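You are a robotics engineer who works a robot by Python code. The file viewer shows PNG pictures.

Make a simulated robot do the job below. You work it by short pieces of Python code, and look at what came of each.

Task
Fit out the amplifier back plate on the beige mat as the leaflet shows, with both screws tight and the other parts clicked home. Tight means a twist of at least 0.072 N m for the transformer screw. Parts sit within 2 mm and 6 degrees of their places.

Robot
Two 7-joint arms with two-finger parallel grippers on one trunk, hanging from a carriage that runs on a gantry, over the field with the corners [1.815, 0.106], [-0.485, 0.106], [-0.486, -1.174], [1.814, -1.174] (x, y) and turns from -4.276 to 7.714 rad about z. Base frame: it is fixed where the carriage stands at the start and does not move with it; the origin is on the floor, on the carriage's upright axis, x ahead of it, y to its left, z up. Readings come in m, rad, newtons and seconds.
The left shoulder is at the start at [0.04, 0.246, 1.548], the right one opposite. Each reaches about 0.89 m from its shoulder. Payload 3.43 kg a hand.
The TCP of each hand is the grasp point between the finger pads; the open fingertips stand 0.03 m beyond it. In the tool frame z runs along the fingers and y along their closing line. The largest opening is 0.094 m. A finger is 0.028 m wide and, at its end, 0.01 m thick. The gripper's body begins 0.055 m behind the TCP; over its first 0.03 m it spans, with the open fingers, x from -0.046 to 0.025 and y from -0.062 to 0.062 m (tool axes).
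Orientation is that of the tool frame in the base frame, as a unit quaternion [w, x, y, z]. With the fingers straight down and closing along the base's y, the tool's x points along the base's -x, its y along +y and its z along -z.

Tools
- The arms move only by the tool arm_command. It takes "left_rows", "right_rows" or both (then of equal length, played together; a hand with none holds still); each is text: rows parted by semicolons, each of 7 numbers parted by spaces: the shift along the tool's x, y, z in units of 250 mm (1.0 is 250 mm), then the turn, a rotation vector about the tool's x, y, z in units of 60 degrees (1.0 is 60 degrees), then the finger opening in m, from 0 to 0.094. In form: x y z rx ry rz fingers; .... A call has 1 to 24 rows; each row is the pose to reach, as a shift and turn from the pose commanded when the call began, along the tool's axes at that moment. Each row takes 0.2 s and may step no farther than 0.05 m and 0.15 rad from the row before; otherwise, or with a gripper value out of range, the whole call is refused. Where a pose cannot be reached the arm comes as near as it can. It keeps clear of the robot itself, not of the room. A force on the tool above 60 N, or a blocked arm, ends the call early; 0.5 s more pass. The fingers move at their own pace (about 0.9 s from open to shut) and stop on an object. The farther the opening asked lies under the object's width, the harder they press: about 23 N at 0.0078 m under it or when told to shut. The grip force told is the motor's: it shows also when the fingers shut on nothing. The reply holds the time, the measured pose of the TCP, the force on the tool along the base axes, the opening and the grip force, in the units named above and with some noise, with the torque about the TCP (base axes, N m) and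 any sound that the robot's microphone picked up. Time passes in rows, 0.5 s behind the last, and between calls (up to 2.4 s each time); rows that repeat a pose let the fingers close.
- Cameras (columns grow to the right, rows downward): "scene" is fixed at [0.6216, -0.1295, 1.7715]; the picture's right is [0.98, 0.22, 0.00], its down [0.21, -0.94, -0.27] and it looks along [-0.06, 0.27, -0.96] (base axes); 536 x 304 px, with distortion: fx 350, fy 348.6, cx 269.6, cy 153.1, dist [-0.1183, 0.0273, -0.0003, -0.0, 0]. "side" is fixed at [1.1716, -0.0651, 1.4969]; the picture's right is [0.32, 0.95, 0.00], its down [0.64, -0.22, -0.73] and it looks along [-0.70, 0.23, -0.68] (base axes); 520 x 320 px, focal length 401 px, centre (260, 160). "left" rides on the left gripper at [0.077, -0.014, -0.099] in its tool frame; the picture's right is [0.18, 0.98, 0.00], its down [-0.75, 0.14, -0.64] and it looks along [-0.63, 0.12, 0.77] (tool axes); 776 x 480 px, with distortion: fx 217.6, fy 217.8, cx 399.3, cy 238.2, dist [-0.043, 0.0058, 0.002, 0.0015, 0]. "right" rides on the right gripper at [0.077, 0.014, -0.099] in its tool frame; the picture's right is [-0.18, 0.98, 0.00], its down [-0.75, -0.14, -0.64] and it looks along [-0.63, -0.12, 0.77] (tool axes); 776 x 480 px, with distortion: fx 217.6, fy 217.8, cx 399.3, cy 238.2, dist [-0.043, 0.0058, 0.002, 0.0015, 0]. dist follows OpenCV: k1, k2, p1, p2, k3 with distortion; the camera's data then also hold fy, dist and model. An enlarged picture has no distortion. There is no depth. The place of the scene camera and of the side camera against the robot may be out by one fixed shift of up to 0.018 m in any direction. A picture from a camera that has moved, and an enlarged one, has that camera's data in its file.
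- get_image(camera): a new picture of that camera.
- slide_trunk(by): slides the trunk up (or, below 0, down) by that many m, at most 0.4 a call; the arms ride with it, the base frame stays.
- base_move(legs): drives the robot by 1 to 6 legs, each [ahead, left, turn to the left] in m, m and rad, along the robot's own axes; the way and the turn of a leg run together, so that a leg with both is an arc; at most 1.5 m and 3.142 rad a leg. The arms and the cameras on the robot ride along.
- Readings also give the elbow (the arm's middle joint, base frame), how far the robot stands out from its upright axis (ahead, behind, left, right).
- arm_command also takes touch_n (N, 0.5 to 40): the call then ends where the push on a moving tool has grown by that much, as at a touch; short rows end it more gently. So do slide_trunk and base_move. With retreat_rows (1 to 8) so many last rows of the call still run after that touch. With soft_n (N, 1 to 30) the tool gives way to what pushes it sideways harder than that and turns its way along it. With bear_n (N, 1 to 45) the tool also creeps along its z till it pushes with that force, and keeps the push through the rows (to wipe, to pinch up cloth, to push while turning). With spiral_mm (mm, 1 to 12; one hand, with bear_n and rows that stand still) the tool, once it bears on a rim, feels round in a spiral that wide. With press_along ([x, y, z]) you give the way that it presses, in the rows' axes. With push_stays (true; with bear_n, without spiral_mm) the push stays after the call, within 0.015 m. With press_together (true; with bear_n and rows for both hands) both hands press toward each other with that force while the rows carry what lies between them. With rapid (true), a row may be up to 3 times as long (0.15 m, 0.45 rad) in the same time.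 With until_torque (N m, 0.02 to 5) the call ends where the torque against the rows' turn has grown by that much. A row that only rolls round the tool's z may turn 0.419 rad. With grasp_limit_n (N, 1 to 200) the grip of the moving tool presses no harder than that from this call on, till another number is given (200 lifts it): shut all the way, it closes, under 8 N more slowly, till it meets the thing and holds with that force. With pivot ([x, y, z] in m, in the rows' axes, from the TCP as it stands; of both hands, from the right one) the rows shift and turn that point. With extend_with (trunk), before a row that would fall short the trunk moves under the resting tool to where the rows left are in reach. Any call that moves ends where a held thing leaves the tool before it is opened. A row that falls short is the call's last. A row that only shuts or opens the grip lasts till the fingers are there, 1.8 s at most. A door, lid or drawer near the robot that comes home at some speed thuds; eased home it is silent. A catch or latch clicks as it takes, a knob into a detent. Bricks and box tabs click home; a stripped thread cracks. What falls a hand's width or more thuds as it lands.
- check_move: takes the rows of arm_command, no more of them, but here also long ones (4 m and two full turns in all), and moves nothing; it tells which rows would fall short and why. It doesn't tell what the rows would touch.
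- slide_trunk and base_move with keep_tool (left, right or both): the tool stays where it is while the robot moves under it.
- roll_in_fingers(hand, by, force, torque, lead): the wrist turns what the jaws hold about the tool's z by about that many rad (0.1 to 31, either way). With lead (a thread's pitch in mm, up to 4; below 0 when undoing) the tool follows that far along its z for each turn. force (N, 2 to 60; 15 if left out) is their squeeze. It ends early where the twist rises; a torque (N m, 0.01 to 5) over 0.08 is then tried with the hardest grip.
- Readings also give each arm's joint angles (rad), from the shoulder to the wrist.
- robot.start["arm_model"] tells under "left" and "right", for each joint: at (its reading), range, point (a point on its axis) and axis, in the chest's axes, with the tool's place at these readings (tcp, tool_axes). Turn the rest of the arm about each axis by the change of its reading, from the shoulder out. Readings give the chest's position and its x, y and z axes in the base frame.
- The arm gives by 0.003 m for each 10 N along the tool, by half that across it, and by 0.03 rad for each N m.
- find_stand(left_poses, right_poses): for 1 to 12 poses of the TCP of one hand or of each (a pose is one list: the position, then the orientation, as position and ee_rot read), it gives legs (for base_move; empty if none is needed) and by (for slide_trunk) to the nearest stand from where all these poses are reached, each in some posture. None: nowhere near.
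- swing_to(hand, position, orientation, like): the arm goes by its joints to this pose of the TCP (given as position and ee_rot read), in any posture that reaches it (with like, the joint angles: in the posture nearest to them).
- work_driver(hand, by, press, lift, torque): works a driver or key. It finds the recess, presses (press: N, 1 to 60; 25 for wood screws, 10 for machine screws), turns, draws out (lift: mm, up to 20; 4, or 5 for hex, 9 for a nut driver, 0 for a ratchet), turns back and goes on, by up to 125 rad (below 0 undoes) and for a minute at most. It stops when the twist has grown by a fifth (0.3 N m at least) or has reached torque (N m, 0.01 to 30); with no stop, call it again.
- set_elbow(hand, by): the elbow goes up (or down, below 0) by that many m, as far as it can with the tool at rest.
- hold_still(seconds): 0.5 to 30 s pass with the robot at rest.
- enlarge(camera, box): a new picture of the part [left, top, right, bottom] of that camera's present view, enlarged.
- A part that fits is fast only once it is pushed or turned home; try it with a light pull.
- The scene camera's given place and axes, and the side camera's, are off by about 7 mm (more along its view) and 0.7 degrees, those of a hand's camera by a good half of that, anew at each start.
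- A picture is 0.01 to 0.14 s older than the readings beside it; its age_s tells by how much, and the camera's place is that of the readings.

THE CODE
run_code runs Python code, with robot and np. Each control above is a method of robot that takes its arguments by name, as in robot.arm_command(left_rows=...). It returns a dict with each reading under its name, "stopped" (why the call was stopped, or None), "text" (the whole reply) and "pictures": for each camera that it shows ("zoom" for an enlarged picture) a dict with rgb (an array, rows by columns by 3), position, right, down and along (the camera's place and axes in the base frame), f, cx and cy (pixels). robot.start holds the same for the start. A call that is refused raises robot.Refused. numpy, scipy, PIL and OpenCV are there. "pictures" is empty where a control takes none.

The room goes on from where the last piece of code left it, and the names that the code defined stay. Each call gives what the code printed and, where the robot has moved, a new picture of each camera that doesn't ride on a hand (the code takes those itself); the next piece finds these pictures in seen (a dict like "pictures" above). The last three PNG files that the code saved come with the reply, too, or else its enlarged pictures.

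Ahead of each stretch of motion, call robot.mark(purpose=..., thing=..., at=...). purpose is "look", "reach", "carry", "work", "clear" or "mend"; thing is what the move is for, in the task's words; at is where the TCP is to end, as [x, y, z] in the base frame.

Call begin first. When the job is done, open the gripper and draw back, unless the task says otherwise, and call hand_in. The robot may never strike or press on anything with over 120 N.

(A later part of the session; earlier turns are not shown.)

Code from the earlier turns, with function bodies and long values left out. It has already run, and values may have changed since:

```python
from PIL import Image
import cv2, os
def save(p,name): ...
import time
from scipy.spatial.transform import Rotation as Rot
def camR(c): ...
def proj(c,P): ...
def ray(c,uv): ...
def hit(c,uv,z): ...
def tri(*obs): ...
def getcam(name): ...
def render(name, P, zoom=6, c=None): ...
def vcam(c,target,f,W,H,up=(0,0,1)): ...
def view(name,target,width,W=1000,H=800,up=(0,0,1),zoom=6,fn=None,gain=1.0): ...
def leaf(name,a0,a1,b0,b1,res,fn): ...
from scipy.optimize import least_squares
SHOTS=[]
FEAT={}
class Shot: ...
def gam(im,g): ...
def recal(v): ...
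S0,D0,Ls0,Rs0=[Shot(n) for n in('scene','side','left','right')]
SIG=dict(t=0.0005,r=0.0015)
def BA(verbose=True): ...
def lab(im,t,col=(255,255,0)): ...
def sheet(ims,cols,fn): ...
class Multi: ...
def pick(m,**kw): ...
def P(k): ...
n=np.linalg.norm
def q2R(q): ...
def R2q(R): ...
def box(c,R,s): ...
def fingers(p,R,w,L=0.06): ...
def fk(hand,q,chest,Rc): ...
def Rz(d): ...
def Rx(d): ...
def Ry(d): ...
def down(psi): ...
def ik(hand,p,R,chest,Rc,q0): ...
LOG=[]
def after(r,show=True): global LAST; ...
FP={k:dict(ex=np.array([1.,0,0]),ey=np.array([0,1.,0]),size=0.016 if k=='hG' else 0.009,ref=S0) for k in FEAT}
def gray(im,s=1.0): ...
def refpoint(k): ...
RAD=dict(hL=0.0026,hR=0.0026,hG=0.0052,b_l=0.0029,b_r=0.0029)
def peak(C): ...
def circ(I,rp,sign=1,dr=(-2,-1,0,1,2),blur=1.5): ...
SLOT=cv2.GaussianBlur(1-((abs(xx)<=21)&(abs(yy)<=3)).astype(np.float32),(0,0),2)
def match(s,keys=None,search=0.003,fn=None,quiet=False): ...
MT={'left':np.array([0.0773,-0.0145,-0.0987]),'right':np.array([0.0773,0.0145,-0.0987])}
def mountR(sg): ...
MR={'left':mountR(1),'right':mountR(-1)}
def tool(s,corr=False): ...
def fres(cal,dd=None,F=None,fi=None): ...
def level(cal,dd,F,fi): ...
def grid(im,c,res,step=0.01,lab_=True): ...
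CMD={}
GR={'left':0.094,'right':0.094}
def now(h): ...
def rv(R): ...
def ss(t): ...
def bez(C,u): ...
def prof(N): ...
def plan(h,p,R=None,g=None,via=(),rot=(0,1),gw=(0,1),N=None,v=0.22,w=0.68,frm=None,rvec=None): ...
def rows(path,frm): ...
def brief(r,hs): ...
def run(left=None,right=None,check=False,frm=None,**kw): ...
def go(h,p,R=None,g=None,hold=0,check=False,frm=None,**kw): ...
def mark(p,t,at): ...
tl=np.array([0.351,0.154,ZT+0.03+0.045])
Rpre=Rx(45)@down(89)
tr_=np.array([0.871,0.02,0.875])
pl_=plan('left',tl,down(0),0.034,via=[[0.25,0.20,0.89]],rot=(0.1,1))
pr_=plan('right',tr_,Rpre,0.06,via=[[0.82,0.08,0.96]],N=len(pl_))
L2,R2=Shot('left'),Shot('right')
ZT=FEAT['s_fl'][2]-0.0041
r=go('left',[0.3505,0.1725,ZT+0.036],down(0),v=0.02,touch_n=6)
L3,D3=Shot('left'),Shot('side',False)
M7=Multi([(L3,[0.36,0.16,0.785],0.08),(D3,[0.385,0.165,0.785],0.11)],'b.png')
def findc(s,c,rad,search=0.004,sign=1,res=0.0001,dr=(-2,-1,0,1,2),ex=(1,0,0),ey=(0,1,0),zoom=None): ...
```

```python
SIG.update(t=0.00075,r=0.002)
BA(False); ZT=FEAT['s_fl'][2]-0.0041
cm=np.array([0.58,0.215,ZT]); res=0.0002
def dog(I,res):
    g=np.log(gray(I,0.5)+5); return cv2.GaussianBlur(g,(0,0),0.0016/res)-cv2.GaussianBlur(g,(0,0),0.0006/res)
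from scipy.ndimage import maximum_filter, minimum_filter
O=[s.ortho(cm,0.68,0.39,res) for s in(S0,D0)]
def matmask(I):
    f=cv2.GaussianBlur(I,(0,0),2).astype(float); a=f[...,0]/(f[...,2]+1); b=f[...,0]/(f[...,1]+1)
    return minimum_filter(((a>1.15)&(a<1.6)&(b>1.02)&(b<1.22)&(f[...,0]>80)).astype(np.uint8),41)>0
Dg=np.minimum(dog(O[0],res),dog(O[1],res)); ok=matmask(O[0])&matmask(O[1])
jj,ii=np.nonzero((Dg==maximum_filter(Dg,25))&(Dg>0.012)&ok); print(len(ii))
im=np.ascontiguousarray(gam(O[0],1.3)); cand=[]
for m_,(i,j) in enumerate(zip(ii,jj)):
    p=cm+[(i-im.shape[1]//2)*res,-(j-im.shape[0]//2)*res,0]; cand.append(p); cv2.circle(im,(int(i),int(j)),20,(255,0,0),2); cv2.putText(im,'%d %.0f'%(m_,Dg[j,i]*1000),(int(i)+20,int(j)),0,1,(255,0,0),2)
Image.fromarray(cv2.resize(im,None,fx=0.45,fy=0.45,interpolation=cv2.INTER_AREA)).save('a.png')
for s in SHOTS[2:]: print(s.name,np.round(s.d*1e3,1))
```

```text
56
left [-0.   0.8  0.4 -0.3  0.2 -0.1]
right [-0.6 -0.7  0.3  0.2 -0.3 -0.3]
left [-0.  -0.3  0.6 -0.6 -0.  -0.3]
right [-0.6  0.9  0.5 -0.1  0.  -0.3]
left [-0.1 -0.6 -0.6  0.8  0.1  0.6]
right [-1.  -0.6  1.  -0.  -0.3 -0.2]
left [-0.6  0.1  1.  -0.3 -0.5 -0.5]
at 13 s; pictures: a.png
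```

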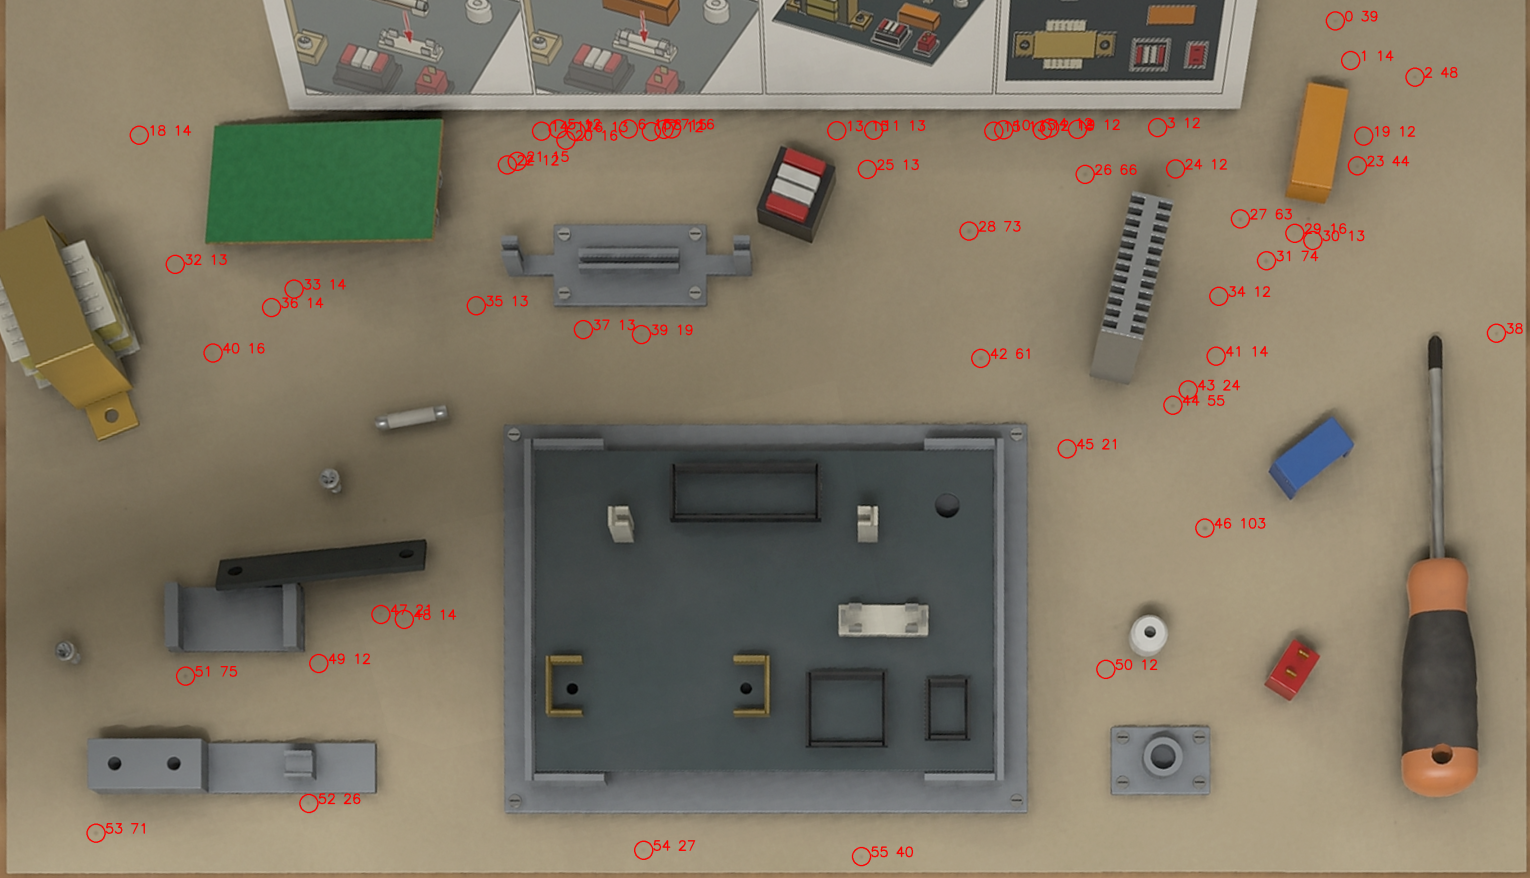

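```python
for m_,p in [(i,cand[i]) for i in(0,2,23,26,27,28,31,38,42,44,46,47,51,52,53,54,55)]+[(99,np.r_[P('speck1')[:2],ZT])]:
    k='d%d'%m_; FEAT[k]=p.copy(); FP[k]=dict(ex=np.array([1.,0,0]),ey=np.array([0,1.,0]),size=0.005,kind='dot',ref=None)
xx,yy=np.meshgrid(np.arange(-20,21),np.arange(-20,21)); DOT=cv2.GaussianBlur(1-(np.hypot(xx,yy)<=8).astype(np.float32),(0,0),3)
def match(s,keys=None,search=0.003,fn=None,quiet=False,maxD=None):
    ims=[]; res=0.0001; out=[]
    for k in keys or list(FP):
        f=FP[k]
        if (f['kind']=='leaf' and s is f['ref']) or not s.inview(FEAT[k][None],6)[0][0]: continue
        dv=FEAT[k]-s.pose()[1]; D=n(dv); zz=6 if s.name in('scene','side') else float(np.clip(D/0.06,3,5))
        if abs(dv@np.cross(f['ex'],f['ey']))/D<0.33 or (maxD and D>maxD): s.obs.pop(k,None); continue
        if s.name in('left','right'):
            u,v_=proj(s.cam(),FEAT[k])[0]
            if 235<u<575 and v_>305: s.obs.pop(k,None); continue
        I=s.ortho(FEAT[k],f['size']+2*search,f['size']+2*search,res,f['ex'],f['ey'],zz)
        if not any(s.score(t,FEAT[k][None])[0][0]<0.98 for t in s.tiles): s.obs.pop(k,None); continue
        if f['kind']=='leaf':
            T=f['ref'].ortho(refpoint(k),f['size'],f['size'],res,f['ex'],f['ey']); a,b,sc=peak(cv2.matchTemplate(gray(I,2),gray(T,1.5),cv2.TM_CCOEFF_NORMED)); good=sc>0.9
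        elif f['kind']=='screw': a,b,sc=peak(cv2.matchTemplate(gray(I,1),SLOT,cv2.TM_CCOEFF_NORMED)); good=sc>0.82
        elif f['kind']=='dot':
            g=gray(I,2); a,b,sc=peak(cv2.matchTemplate(g-cv2.GaussianBlur(g,(0,0),20),DOT,cv2.TM_CCOEFF_NORMED)); c_=I[25:-25,25:-25].astype(float); good=sc>0.78 and np.percentile(c_[...,0]/(c_[...,2]+1),3)>1.12
        else: a,b,sc,_=circ(I,RAD[k]/res); good=sc>0.5
        good=good and max(abs(a),abs(b))*res<search and (gray(I).std()>4 or f['kind']=='dot')
        if good: s.addobs_dir(k,FEAT[k]+a*res*f['ex']-b*res*f['ey']-s.pose()[1]); out.append('%s(%.1f,%.1f)'%(k,a/10,-b/10))
        else: s.obs.pop(k,None)
        I=np.ascontiguousarray(gam(I,1.4))
        if good: cv2.drawMarker(I,(int(round(a+I.shape[1]//2)),int(round(b+I.shape[0]//2))),(255,0,0),cv2.MARKER_CROSS,15,2)
        ims.append(lab(cv2.resize(I,(110,110)),'%s %.2f'%(k,sc)))
    if not quiet: print(s.name,' '.join(out))
    if fn: sheet(ims,12,fn)
    return ims
def tool(s):
    Rn=Rot.from_rotvec(s.d[:3]).as_matrix()@s.R0; R=Rn.T@MR[s.name]; return s.p0+s.R0.T@s.d[3:]-R@MT[s.name],R
def solo(s):
    for it in range(4):
        ks=list(s.obs)
        if not ks: print('no landmarks'); return np.ones(3)*0.00075
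        F=np.array([FEAT[k] for k in ks]); O=np.array([s.obs[k] for k in ks])
        def f(d,raw=False):
            R,p=s.pose(None,d); q=(F-p)@R.T; nn=n(q,axis=1)[:,None]; e=q-O*nn
            return n(e,axis=1) if raw else np.r_[(e/(0.00007+nn*0.0002)).ravel(),d/np.array([SIG['r']]*3+[SIG['t']]*3)]
        so=least_squares(f,s.d,x_scale=0.001); s.d=so.x; e=f(s.d,True)
        if e.max()>0.0005 and it<3: s.obs.pop(ks[int(e.argmax())])
        else: break
    C=np.linalg.inv(so.jac.T@so.jac); q=MR[s.name]@(np.array([0,0,.03])-MT[s.name]); J=s.R0.T@np.c_[np.array([[0,-q[2],q[1]],[q[2],0,-q[0]],[-q[1],q[0],0]]),np.eye(3)]
    sd=np.sqrt(np.diag(J@C@J.T)); print(' loc',s.name,len(ks),' '.join(ks),'max %.2f'%(e.max()*1e3),'d',np.round(s.d*1e3,1),'sd',np.round(sd*1e3,2)); return sd
EST={}
def rawnow(h):
    c=getcam(h); U,_,Vt=np.linalg.svd(camR(c)); R=(U@Vt).T@MR[h]; p=np.array(c['position'])-R@MT[h]
    R2_=q2R(LAST[h+'_ee_rot']); return (p+np.array(LAST[h+'_position']))/2, Rot.from_rotvec(0.25*rv(R2_@R.T)).as_matrix()@R
def now(h): return EST.get(h) or rawnow(h)
def ang(R): return 'psi %.2f tilt %s'%(np.degrees(np.arctan2(-R[1,0],-R[0,0])),np.round(np.degrees(R[:2,2]),2))
def locate(h,keep=True):
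    s=Shot(h,keep); match(s,quiet=True); sd=solo(s); p,R=tool(s)
    if h in EST: print(' true',p,ang(R),'vs est',np.round((p-EST[h][0])*1e3,1),np.round(rv(R@EST[h][1].T)*1e3,1))
    if len(s.obs)>=2: EST[h]=(p,R)
    return s
def brief(r,hs):
    known=('time','left_','right_','trunk travel','robot x','stands out','chest ','left joints allow','right joints allow')
    for h in hs:
        p,R=rawnow(h); e='' if h not in CMD else 'err %s %s'%(np.round((p-CMD[h][0])*1e3,1),np.round(rv(R@CMD[h][1].T)*1e3,0))
        print(h,'t',r['time'],p,e,'F',r[h+'_wrist_force'],'T',r[h+'_wrist_torque'],'w',r[h+'_grip_width'],'gf',r[h+'_grip_force'],'q',np.round(r[h+'_joint angles'],2),'zc',r['chest position'][2])
        if h in CMD and not r['stopped'] and n(p-CMD[h][0])<0.003 and n(rv(R@CMD[h][1].T))<0.02:
            EST[h]=(CMD[h][0]+0.0*(p-CMD[h][0]),CMD[h][1])
        else: EST[h]=(p,R)
    ex=[l for l in r['text'].split('\n') if not l.startswith(known) or 'mean' in l]
    if ex or r['stopped']: print('  >>',r['stopped'],'|',' / '.join(ex))
dk=[k for k in FP if k[0]=='d']
for s in SHOTS: match(s,dk,search=0.0015,quiet=True)
t=time.time(); BA(); print(time.time()-t)
for s,T in((L2,tl),(L3,np.array([0.3505,0.1725,0.8148])+[.0004,.0005,.0018])):
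    solo(s); p,R=tool(s); print(p,(p-T)*1e3,ang(R))
EST['left']=tool(L3); EST['right']=tool(R2)
ZT=np.median([FEAT[k][2] for k in dk]); ZP=FEAT['hL'][2]; print('ZT',ZT,'ZP',ZP)
print([M7.hit(u,ZT+0.0022) for u in((258,478),(441,482),(990,134),(1022,522),(1148,499),(1071,475),(352,418))], M7.tri((258,478),(990,134)))
print([findc(D3,[x,0.1586,ZT+0.0022],0.0032) for x in(0.3465,0.4217)],findc(L3,[0.3465,0.1586,ZT+0.0022],0.0032))
```

```text
scene [-4.  -1.4 -6.8  4.2  0.8 15.9] +- [1.8 1.3 1.3 1.3 1.8 1. ]
side [ 4.   4.5 -0.1 10.7  6.1  1.6] +- [0.9 1.3 1.2 1.3 1.  1.1]
left [ 0.5 -0.3  0.5 -1.1 -0.9 -1.7] +- [1.4 1.4 1.3 0.3 0.3 0.4]
right [-4.6 -3.   3.9 -0.2 -1.   6.3] +- [1.5 1.5 1.3 0.3 0.3 0.4]
0 scene 46 rms 0.07 max 0.19 lf9 [0. 0. 0. 0. 0. 0.]
1 side 44 rms 0.05 max 0.17 d47 [0. 0. 0. 0. 0. 0.]
2 left 32 rms 0.05 max 0.10 hG [-0.   1.2  0.4 -0.2  0.2 -0.1]
3 right 26 rms 0.06 max 0.11 d46 [-0.7 -0.8  0.2  0.3 -0.5 -0.3]
4 left 26 rms 0.07 max 0.14 d47 [-0.1 -0.4  0.8 -0.7  0.  -0.5]
5 right 30 rms 0.05 max 0.14 d46 [-0.7  0.8  0.6 -0.   0.1 -0.4]
6 left 10 rms 0.03 max 0.06 lf10 [-0.1 -0.3 -0.7  0.9  0.1  0.6]
7 right 8 rms 0.04 max 0.07 lf1 [-0.9 -0.6  0.8 -0.  -0.5 -0.3]
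8 left 6 rms 0.03 max 0.05 d99 [-0.4 -0.5  0.9 -0.5 -0.5 -0.4]
hL [0.4963 0.1004 0.7945] +- [0.4  0.42 0.6 ] hR [0.5724 0.1005 0.7946] hG [0.6603 0.1805 0.7947]
0.6675269603729248
 loc left 10 j_fl b_l b_r lf0 lf1 lf2 lf10 d51 d53 d99 max 0.04 d [-0.2 -0.2 -0.7  0.9  0.2  0.6] sd [0.05 0.07 0.11]
[0.351  0.1546 0.851 ] [-0.0123  0.5581 -1.5693] psi 0.25 tilt [0.25 0.02]
 loc left 6 b_l b_r lf0 lf1 d53 d99 max 0.02 d [-0.3 -0.7  0.9 -0.5 -0.5 -0.4] sd [0.05 0.1  0.09]
[0.3523 0.1737 0.8161] [ 1.4112  0.6733 -0.4942] psi -0.21 tilt [0.12 0.46]
ZT 0.7788647733637892 ZP 0.7945356941332711
[array([0.3386, 0.1689, 0.7811]), array([0.3386, 0.1491, 0.7811]), array([0.3385, 0.1685, 0.7811]), array([0.4298, 0.1488, 0.7811]), array([0.4299, 0.1687, 0.7811]), array([0.4215, 0.1588, 0.7811]), array([0.3462, 0.1589, 0.7811])] (array([0.3385, 0.1687, 0.7811]), [0.2, 0.2])
[(array([0.3492, 0.1618, 0.7811]), 0.14, 0.003), (array([0.4218, 0.1586, 0.7811]), 0.57, 0.0033)] (array([0.3467, 0.1597, 0.7811]), 0.43, 0.003)
at 13 s; pictures: 406_zoom.png
```

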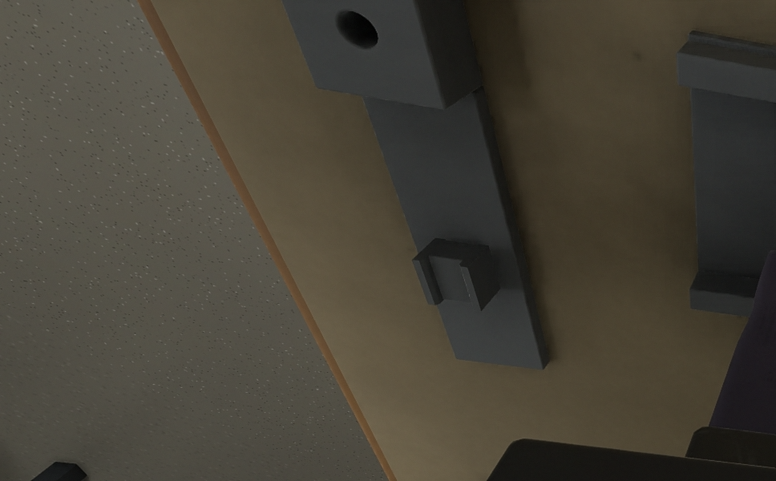

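```python
mark('reach','black strip',[0.393,0.1588,ZT+0.0303])
pa=plan('left',np.array([0.393,0.1588,ZT+0.0345]),down(-0.15),0.027,via=[[0.351,0.160,0.832],[0.352,0.157,0.832],[0.395,0.1588,0.838]],v=0.05)
print(np.array([p for p,_,_ in pa]))
r=run(left=pa)
L4=locate('left'); D4=Shot('side',False)
M7=Multi([(L4,[0.385,0.16,0.785],0.08),(D4,[0.385,0.165,0.785],0.11)],'b.png',draw=[fingers(*tool(L4),0.027)])
```

```text
[[0.3522 0.1724 0.8176]
 [0.3521 0.1691 0.8213]
 [0.3536 0.164  0.8268]
 [0.361  0.1601 0.8308]
 [0.3705 0.1588 0.8314]
 [0.3799 0.1585 0.8297]
 [0.3883 0.1586 0.8253]
 [0.3924 0.1588 0.8193]
 [0.3931 0.1588 0.8149]
 [0.393  0.1588 0.8134]]
left t 15.0 [0.3915 0.1582 0.8131] err [-1.5 -0.6 -0.3] [-3.  4. -1.] F [-0.5, -0.3, -0.9] T [0.0, 0.01, 0.0] w 0.0273 gf 0.1 q [ 0.23  0.13 -0.2   1.2  -0.82 -1.34 -0.64] zc 1.4182
 loc left 5 j_fl b_r lf1 lf2 d51 max 0.05 d [ 0.7 -0.7 -0.1  0.4 -0.3 -0.2] sd [0.06 0.09 0.13]
 true [0.3914 0.1586 0.8135] psi -0.17 tilt [-0.21 -0.12] vs est [-1.6 -0.2  0.1] [-2.   3.7 -0.3]
at 15 s; pictures: scene, side, b.png
```

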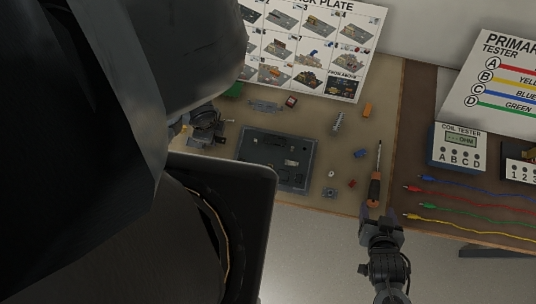

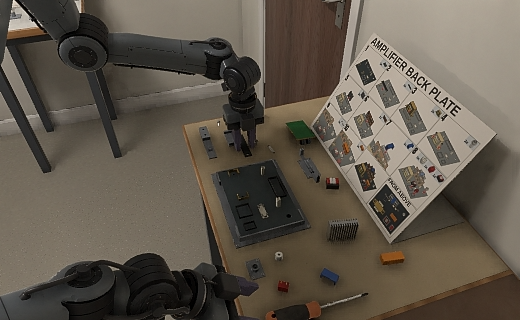

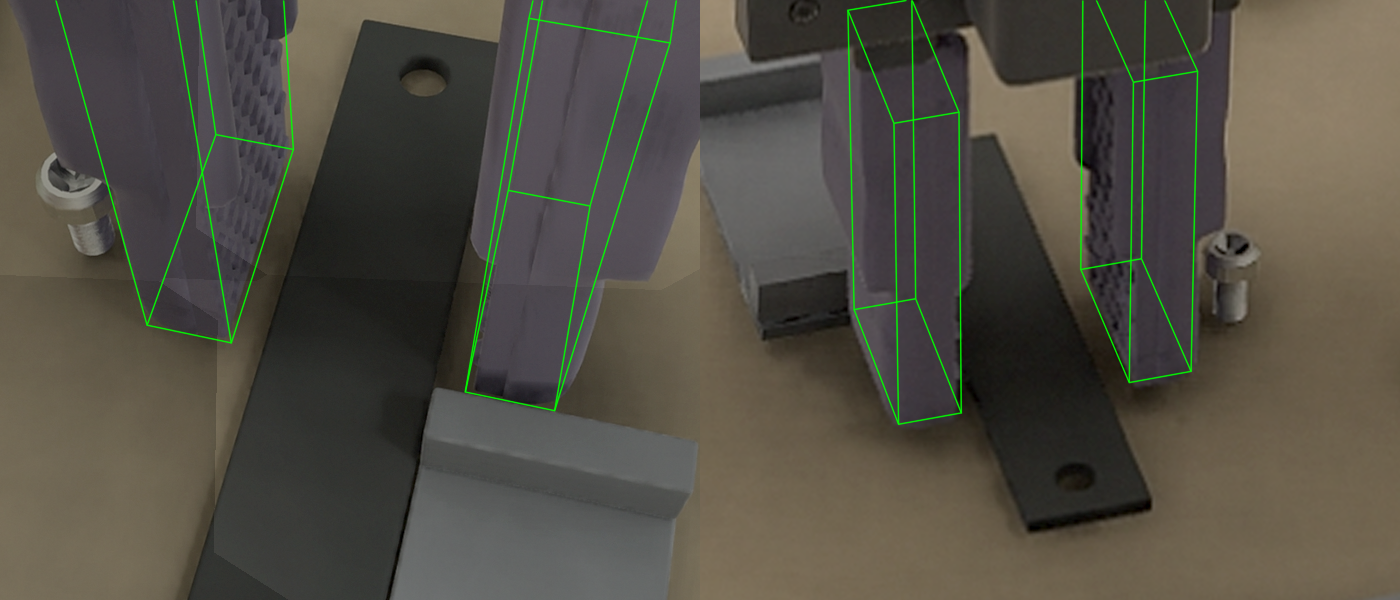

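```python
r=go('left',[0.3928,0.1588,ZT+0.0288],down(-0.15),v=0.006,touch_n=2)
L5=locate('left'); print(EST['left'][0][2]-0.03-ZT)
M7=Multi([(L5,[0.385,0.16,0.785],0.06)],'b.png',cols=1,W=600,H=450)
```

```text
left t 16.7 [0.3942 0.159  0.8101] err [1.4 0.2 2.4] [-1.  2. -0.] F [0.0, -0.1, 0.5] T [0.01, 0.01, 0.03] w 0.0273 gf 0.1 q [ 0.24  0.13 -0.22  1.19 -0.81 -1.33 -0.65] zc 1.4182
  >> stopped in row 6 (left hand): the force on the tool changed by as much as was asked; the commanded pose now lies on the row's line, as far along as the tool got | stopped in row 6 (left hand): the force on the tool changed by as much as was asked; the commanded pose now lies on the row's line, as far along as the tool got
 loc left 5 j_fl b_r lf1 lf2 d51 max 0.02 d [-0.6 -0.5 -0.8  0.3 -0.1 -0.3] sd [0.06 0.09 0.12]
 true [0.3937 0.1593 0.8101] psi -0.15 tilt [-0.15 -0.06] vs est [-0.4  0.3 -0. ] [0.3 0.2 0.1]
0.00122480401905678
at 17 s; pictures: scene, side, b.png
```

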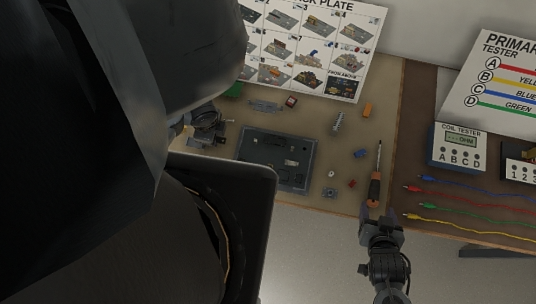

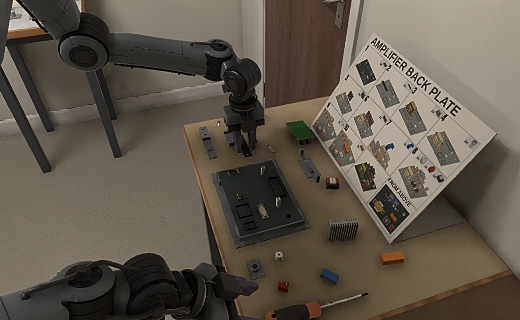

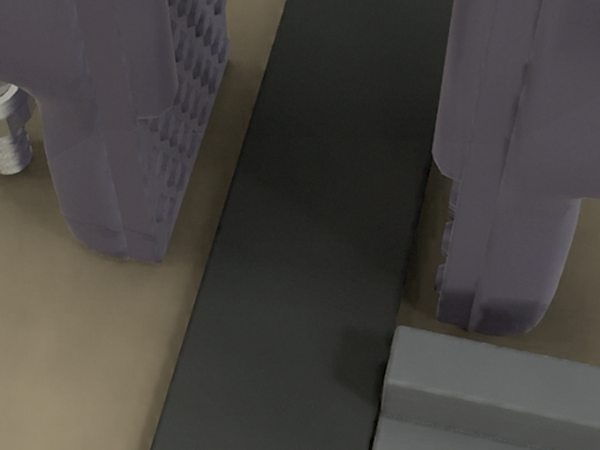

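```python
TIP={'left':0.0311,'right':0.0311}
def grip(h,g,lim=None,nrow=1,**kw):
    if lim: kw['grasp_limit_n']=lim
    p,R=now(h); return run(**{h:[(p,R,g)]*nrow},**kw)
r=grip('left',0.0,15)
L6=locate('left')
if 0.015<r['left_grip_width']<0.022:
    SC_=(FEAT['hL']+FEAT['hR'])/2; off=EST['left'][0][0]-0.3841
    tgt=np.array([SC_[0]+off,SC_[1],ZP+TIP['left']+0.013]); p0=EST['left'][0]
    mark('carry','black strip',[tgt[0],tgt[1],ZP+TIP['left']])
    r=go('left',tgt,down(0.05),via=[p0+[0,0,0.07],tgt+[-0.02,0,0.035]],v=0.14)
    L7=locate('left'); D7=Shot('side',False)
    c=tgt-[off,0,TIP['left']-0.001]
    M7=Multi([(L7,c+[-.03,0,-.005],0.06),(D7,c+[0,0,-.005],0.11)],'b.png',draw=[box(c,np.eye(3),[.0913,.0199,.0022])[:1]])
```

```text
left t 17.6 [0.3941 0.1586 0.8108] err [ 0.4 -0.7  0.7] [-0. -7. -0.] F [0.1, -0.3, 1.6] T [-0.03, 0.08, -0.01] w 0.0193 gf 12.9 q [ 0.24  0.13 -0.21  1.19 -0.81 -1.32 -0.65] zc 1.4182
  >> None | left_mean force: [-0.02, 0.15, 0.44] / right_mean force: [0.25, 0.0, -0.08]
 loc left 5 j_fl b_r lf1 lf2 d51 max 0.04 d [ 0.1 -1.7 -2.2  1.1 -0.8 -0. ] sd [0.06 0.09 0.12]
 true [0.3935 0.1594 0.8104] psi -0.17 tilt [0.26 0.04] vs est [-0.3  0.1  0.4] [ 1.9 -7.2 -0.5]
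left t 20.1 [0.5426 0.1    0.8384] err [-1.1 -0.4 -0.3] [-6.  2.  5.] F [-0.1, 1.1, 0.1] T [0.01, 0.04, 0.02] w 0.019 gf 13.1 q [ 0.14 -0.   -0.45  1.37 -0.77 -1.48 -0.39] zc 1.4182
 loc left 10 j_bl j_fl s_bl s_br s_fl s_fr lf3 lf4 lf7 lf11 max 0.18 d [ 1.4 -0.3 -0.7  1.   0.5 -0.5] sd [0.08 0.08 0.19]
 true [0.5428 0.1005 0.8389] psi 0.34 tilt [-0.06 -0.3 ] vs est [-0.9  0.1  0.2] [-5.2  1.   5.1]
at 20 s; pictures: scene, side, b.png
```

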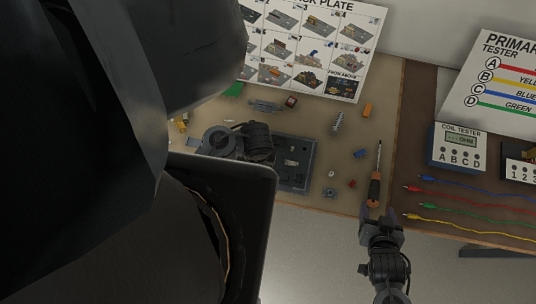

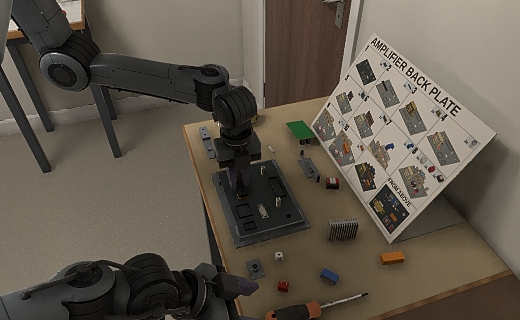

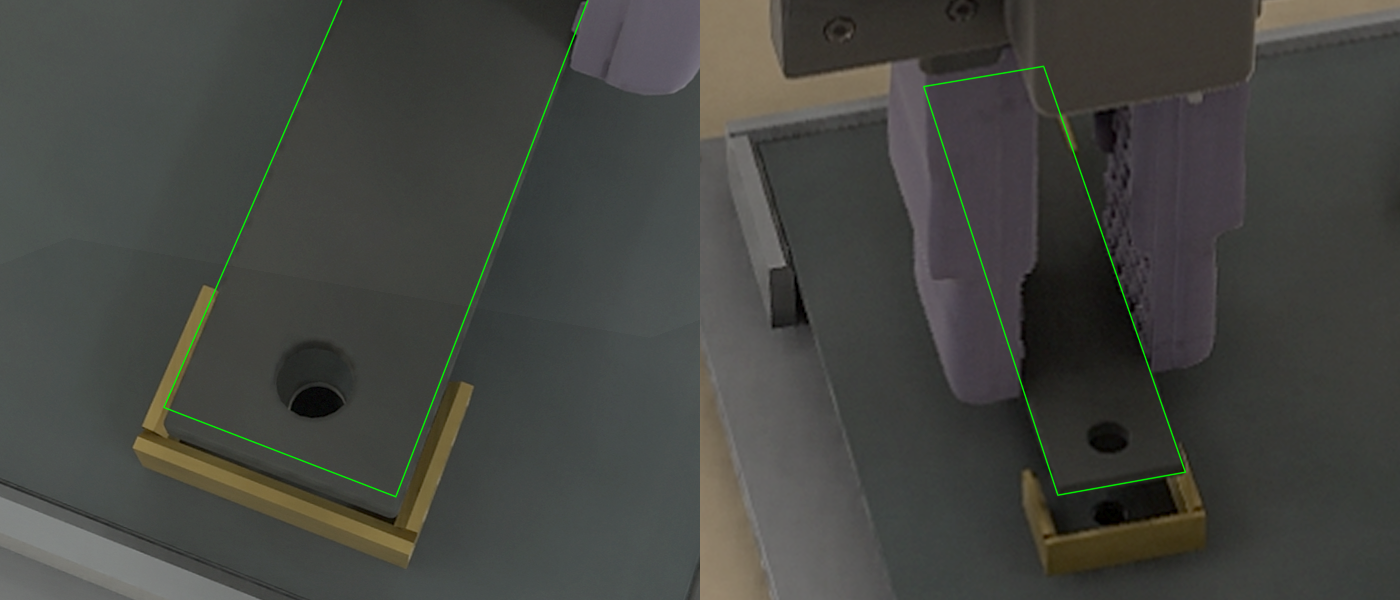

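```python
zs=EST['left'][0][2]-0.0315+0.0022
a=M7.hit((316,378),zs); b=M7.hit((1107,438),zs); print(a-FEAT['hL'],b-FEAT['hR'],n(a-b))
d=SC_-(a+b)/2; dpsi=np.degrees(np.arctan2(*(FEAT['hR']-FEAT['hL'])[[1,0]])-np.arctan2(*(b-a)[[1,0]])); print(d,dpsi)
p0,R_=EST['left']; t1=np.array([p0[0]+d[0],p0[1]+d[1],ZP+0.0305])
r=go('left',t1,Rz(dpsi)@R_,via=[[t1[0],t1[1],p0[2]-0.001]]*2,v=0.012,touch_n=2.5)
L8=locate('left'); D8=Shot('side',False); print('tip over plate',EST['left'][0][2]-TIP['left']-ZP)
M7=Multi([(L8,SC_+[-.03,0,0],0.06),(D8,SC_+[0.02,0,0],0.08)],'b.png')
```

```text
[-0.0009 -0.0005  0.015 ] [-0.0019  0.0001  0.015 ] 0.07503038512078981
[ 0.0014  0.0002 -0.015 ] -0.4691750722969584
left t 21.7 [0.5441 0.1015 0.8333] err [-0.2  0.8  8.3] [ 1. -0.  8.] F [-1.2, 0.3, 0.0] T [0.0, -0.01, -0.01] w 0.019 gf 12.6 q [ 0.16  0.   -0.48  1.34 -0.76 -1.46 -0.39] zc 1.4182
  >> stopped in row 6 (left hand): the force on the tool changed by as much as was asked; the commanded pose now lies on the row's line, as far along as the tool got | stopped in row 6 (left hand): the force on the tool changed by as much as was asked; the commanded pose now lies on the row's line, as far along as the tool got
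 loc left 9 j_bl j_fl s_bl s_br s_fl s_fr lf3 lf4 lf7 max 0.07 d [ 0.3 -0.5 -0.8  1.4  0.4  0.5] sd [0.08 0.08 0.2 ]
 true [0.5447 0.1021 0.8331] psi 0.31 tilt [-0.05 -0.2 ] vs est [ 0.6  0.6 -0.2] [ 0.8  0.1 -0.4]
tip over plate 0.007454085961947299
at 22 s; pictures: scene, side, b.png
```

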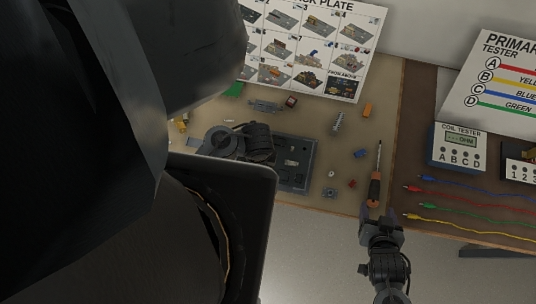

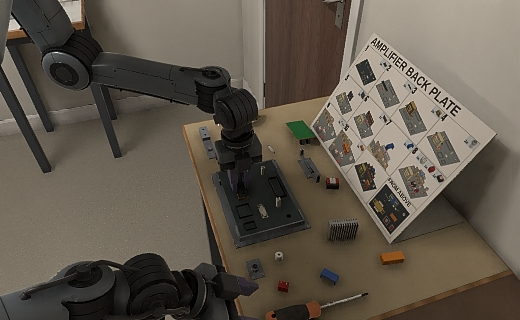

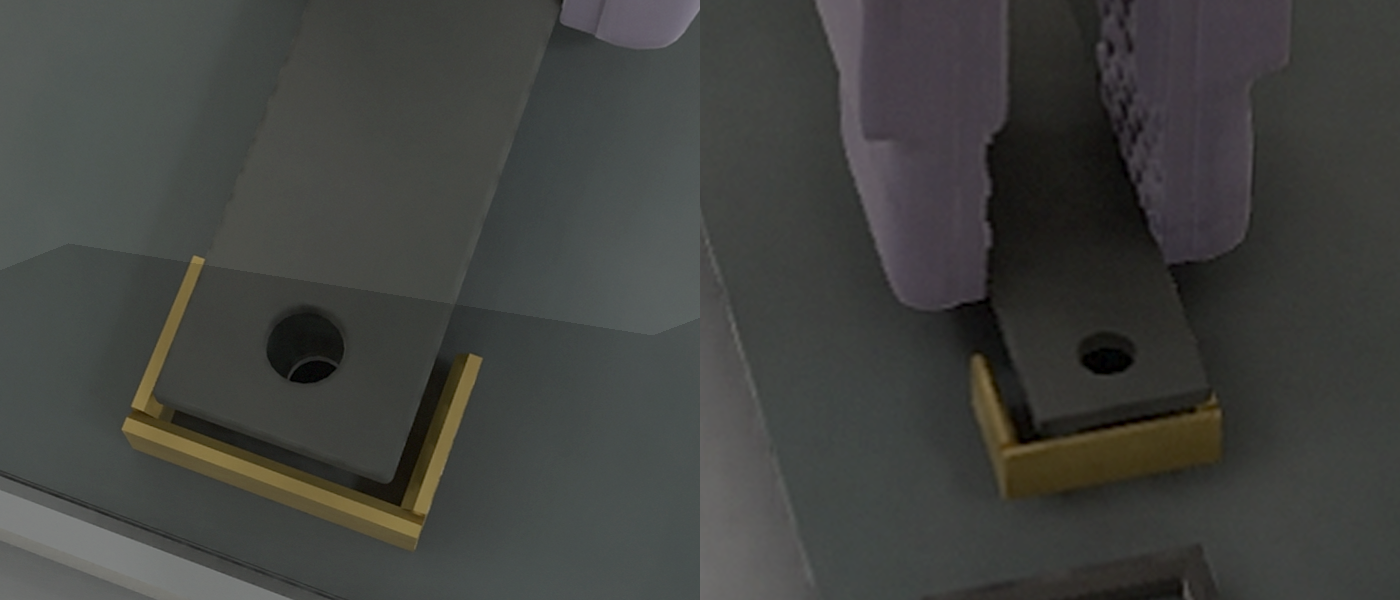

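```python
for x,s in zip([LOG[i] for i in(2,4,5,6,7,8,9)],(L2,L3,L4,L5,L6,L7,L8)):
    p,R,_=fk('left',x['left_joint angles'],np.array(x['chest position']),np.array(x['chest axes']).T); print(np.round((p-tool(s)[0])*1e3,1),np.round((np.array(x['left_position'])-tool(s)[0])*1e3,1),x['chest position'],x['chest axes'][0],x['left_joint angles'])
zs=EST['left'][0][2]-0.0315+0.0022
a=M7.hit((306,344),zs); b=M7.hit((1106,353),zs); print(a-FEAT['hL'],b-FEAT['hR'],n(a-b))
d=SC_-(a+b)/2; p0,R_=EST['left']; t1=np.array([p0[0]+d[0],p0[1]+d[1],ZP+0.0313])
r=go('left',t1,R_,via=[[t1[0],t1[1],p0[2]]]*2,v=0.012,hold=1)
L9=locate('left'); D9=Shot('side',False); print('tip over plate',EST['left'][0][2]-TIP['left']-ZP)
M7=Multi([(L9,SC_+[-.03,0,0],0.06),(D9,SC_+[0.02,0,0],0.08)],'b.png')
```

```text
[0.3 1.  1. ] [0.5 0.2 0.2] [0.6015, -0.2934, 1.4182] [-0.0483, 0.9988, -0.0001] [0.187, 0.075, 0.044, 1.335, -0.995, -1.487, -0.679]
[-0.2  1.   0.8] [ 0.3 -1.2  1.1] [0.6014, -0.2933, 1.4182] [-0.0484, 0.9988, 0.0] [0.265, 0.164, -0.138, 1.159, -0.843, -1.309, -0.703]
[-0.4  0.1  0.1] [-0.3 -0.4 -0.8] [0.6014, -0.2933, 1.4182] [-0.0484, 0.9988, 0.0] [0.232, 0.131, -0.204, 1.204, -0.82, -1.34, -0.644]
[ 0.7 -0.1  0.4] [ 0.5 -0.4  0.2] [0.6014, -0.2933, 1.4182] [-0.0484, 0.9988, 0.0] [0.237, 0.133, -0.222, 1.192, -0.806, -1.326, -0.646]
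[-0.9  0.9  1.1] [ 0.4 -0.5  0.2] [0.6014, -0.2933, 1.4182] [-0.0484, 0.9988, 0.0] [0.236, 0.133, -0.211, 1.194, -0.812, -1.323, -0.648]
[0.2 0.1 0.5] [-0.3  0.1 -0.2] [0.6014, -0.2932, 1.4182] [-0.0484, 0.9988, 0.0001] [0.145, -0.003, -0.454, 1.37, -0.773, -1.482, -0.394]
[0.6 0.  0.6] [-0.9  0.4  0.4] [0.6014, -0.2933, 1.4182] [-0.0483, 0.9988, 0.0] [0.159, 0.003, -0.475, 1.344, -0.757, -1.457, -0.391]
[0.0008 0.0011 0.0093] [-0.0004  0.002   0.0092] 0.07484091426171743
left t 23.0 [0.544  0.0989 0.826 ] err [-0.5 -1.7  0.2] [-0.  1. -9.] F [-0.4, -1.2, 1.8] T [-0.01, 0.05, 0.01] w 0.019 gf 13.5 q [ 0.16  0.02 -0.5   1.33 -0.75 -1.43 -0.39] zc 1.4182
 loc left 9 j_bl j_fl s_bl s_br s_fl s_fr lf4 lf7 d54 max 0.08 d [ 1.6 -0.2  0.3  0.6  1.   0.6] sd [0.07 0.07 0.15]
 true [0.5447 0.0998 0.826 ] psi -0.18 tilt [-0.08 -0.16] vs est [ 0.3 -0.7  0.2] [ 0.7  0.6 -8.4]
tip over plate 0.0004085929396925314
at 23 s; pictures: scene, side, b.png
```

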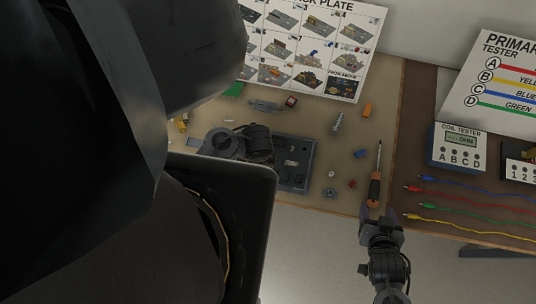

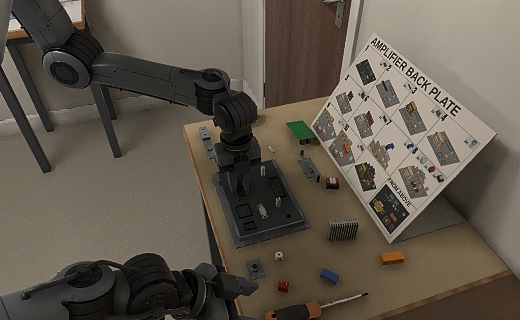

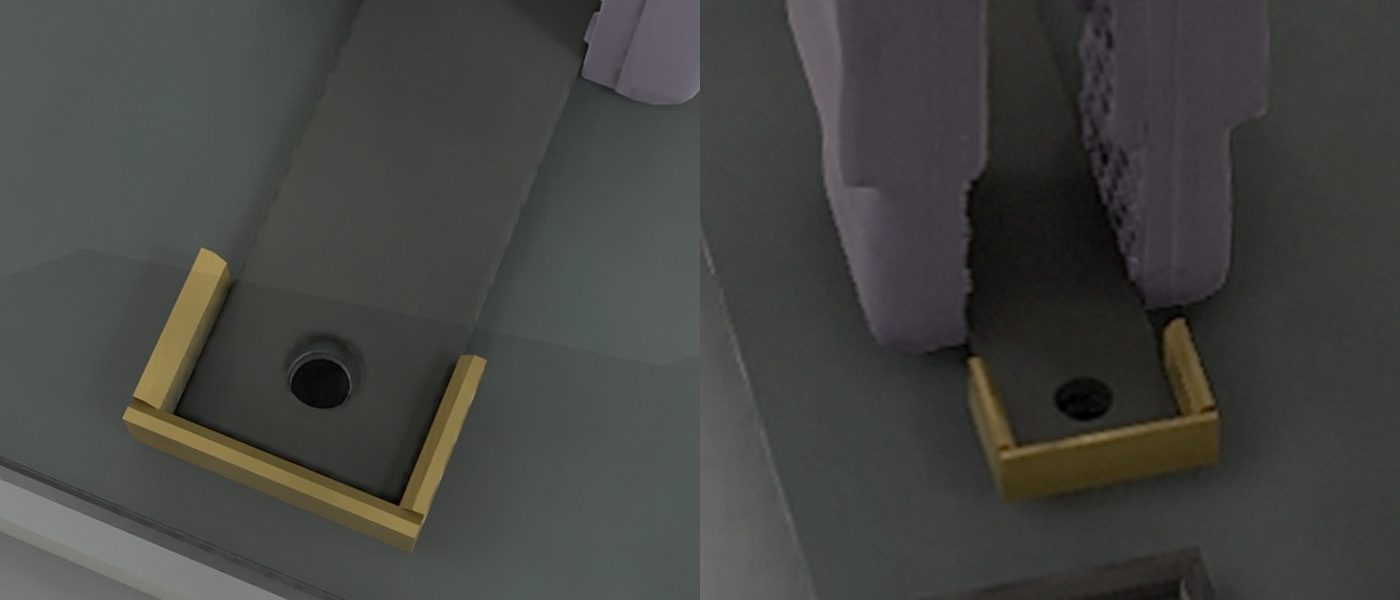

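```python
mark('clear','black strip',EST['left'][0]+[0,0,0.03])
r=grip('left',0.028)
T4=np.array([P(k) for k in('tr_fl','tr_fr','tr_br','tr_bl')]); tc=T4.mean(0); ax=(T4[3]+T4[2]-T4[0]-T4[1]); tpsi=np.degrees(np.arctan2(ax[1],ax[0])); print(T4,tc,tpsi,tc[2]-ZT)
tg=np.array([tc[0],tc[1],tc[2]-0.017+TIP['left']]); p0=EST['left'][0]
mark('reach','transformer',tg)
pa=plan('left',tg,down(tpsi-90),0.074,via=[p0+[0,0,0.07],p0+[-0.03,0.02,0.075],tg+[0,0,0.075],tg+[0,0,0.06],tg+[0,0,0.04]],rot=(0.1,0.8),gw=(0.1,1),v=0.18)
print(np.array([p for p,_,_ in pa])[-7:]-tg)
run(left=pa,check=True)
```

```text
left t 24.0 [0.544  0.0989 0.826 ] err [-0.7 -1.  -0. ] [-1.  1. -1.] F [0.5, -0.2, 0.0] T [-0.02, 0.01, 0.0] w 0.0282 gf 0.0 q [ 0.16  0.02 -0.5   1.33 -0.75 -1.43 -0.39] zc 1.4182
  >> None | left_mean force: [-0.12, -0.4, 0.63] / right_mean force: [0.15, 0.0, 0.08]
[[0.2743 0.2286 0.8277]
 [0.2984 0.2383 0.8277]
 [0.2778 0.2922 0.8279]
 [0.2532 0.2825 0.8284]] [0.2759 0.2604 0.8279] 111.16427246201214 0.04907591010333601
[[ 0.1003 -0.0594  0.0599]
 [ 0.0694 -0.041   0.0594]
 [ 0.0386 -0.0228  0.056 ]
 [ 0.0096 -0.0056  0.0445]
 [ 0.0003 -0.0002  0.0216]
 [ 0.     -0.      0.0057]
 [ 0.      0.      0.    ]]
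14 rows: every row is in reach
at 24 s; pictures: scene, side
```

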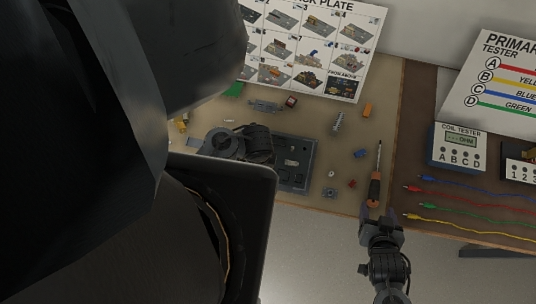

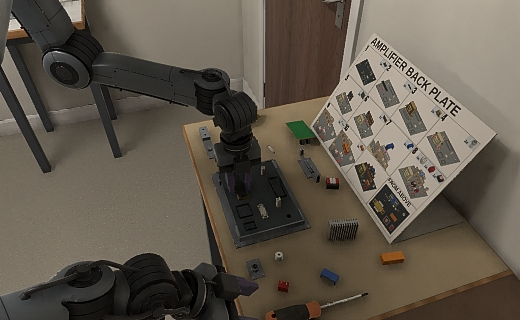

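```python
def plan(h,p,R=None,g=None,via=(),rot=(0,1),gw=(0,1),N=None,v=0.22,w=0.68,frm=None,rvec=None,ve=0.04):
    p0,R0=frm or now(h); R=R0 if R is None else R; g0=GR[h]; g=g0 if g is None else g
    u=np.linspace(0,1,400); B=bez([p0,*via,p],u); dr=rv(R@R0.T) if rvec is None else np.array(rvec)
    L=np.r_[0,np.cumsum(n(np.diff(B,axis=0),axis=1))]; sl=L/L[-1] if L[-1]>1e-5 else u
    fr=np.clip((sl-rot[0])/(rot[1]-rot[0]),0,1); vv=np.minimum(v,np.minimum(ve+1.6*(L[-1]-L[1:]),0.07+2.5*L[1:]))
    T=np.r_[0,np.cumsum(np.maximum(np.maximum(np.diff(L)/vv,np.diff(fr)*n(dr)/w),1e-9))]
    if N is None:
        N=2
        while np.diff(np.r_[0,prof(N)]).max()*T[-1]>0.2: N+=1
    t=prof(N)*T[-1]; out=[]
    for ti in t:
        pi=np.array([np.interp(ti,T,B[:,k]) for k in range(3)]); Ri=Rot.from_rotvec(dr*np.interp(ti,T,fr)).as_matrix()@R0
        s_=np.interp(ti,T,sl); out.append((pi,Ri,g if s_>=gw[0] else g0))
    return out
def prof(N):
    v=np.minimum(np.minimum(np.arange(N)+0.8,N-np.arange(N)-0.3)/max(1.0,min(2.2,N/3)),1); return np.cumsum(v)/v.sum()
def arc(p0,p1,z,k=2):
    a=np.array([p0[0],p0[1],z]); b=np.array([p1[0],p1[1],z]); return [(a+p0)/2,a,a,b,b,(b+p1)/2] if k==3 else [a,a,b,b]
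r=go('left',tg,down(tpsi-90),0.074,via=arc(p0,tg,0.905,3),rot=(0.1,0.8),gw=(0.08,1),v=0.22)
L10=locate('left'); D10=Shot('side',False)
M7=Multi([(L10,tc-[0,0,.02],0.13),(D10,SC_,0.09)],'b.png',draw=[box(tc-[0,0,.0245],Rz(tpsi),[.058,.026,.049])])
```

```text
left t 27.7 [0.2753 0.2621 0.8575] err [-0.7  1.8 15.5] [-47. -14.   0.] F [5.0, -10.1, 36.6] T [-1.76, -0.42, 0.11] w 0.0768 gf 6.6 q [ 0.57  0.16  0.03  0.79 -0.66 -1.37 -0.71] zc 1.4183
 loc left 9 j_fl b_l b_r d47 d51 d53 d54 d55 d99 max 0.15 d [-0.3 -1.   0.5 -0.2  0.9 -0.6] sd [0.12 0.15 0.23]
 true [0.2755 0.2622 0.8577] psi 21.22 tilt [ 0.76 -2.67] vs est [0.2 0.1 0.1] [0.6 0.4 0.8]
at 28 s; pictures: scene, side, b.png
```

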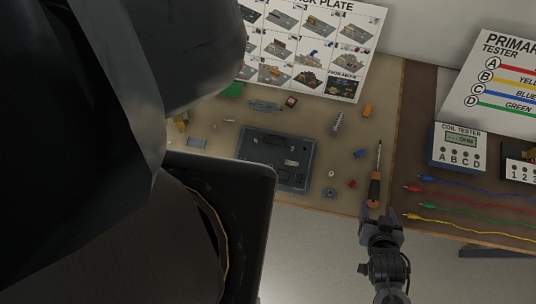

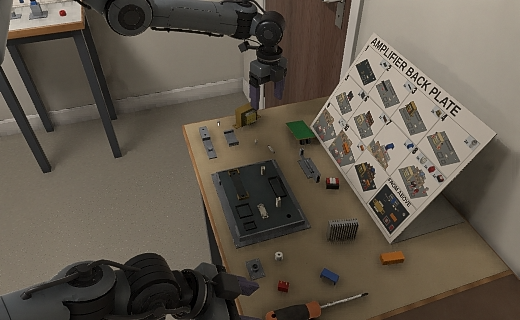

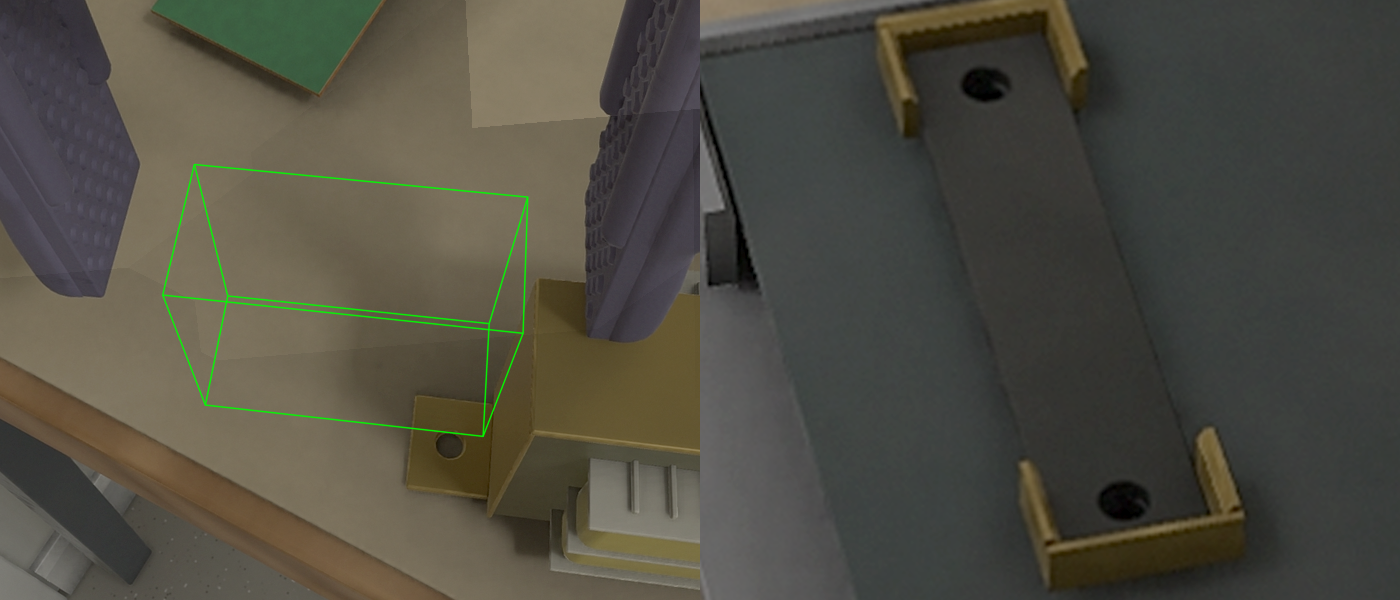

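```python
a=D0.view([0.33,0.19,0.79],0.22,700,600); b=D10.view([0.33,0.19,0.79],0.22,700,600)
sheet([a['rgb'],b['rgb']],2,'a.png')
M8=Multi([(L10,[0.28,0.2,0.81],0.13),(D10,[0.28,0.2,0.80],0.12)],'b.png')
save(L10.c,'c.png')
```

```text
at 28 s; pictures: a.png, b.png, c.png
```

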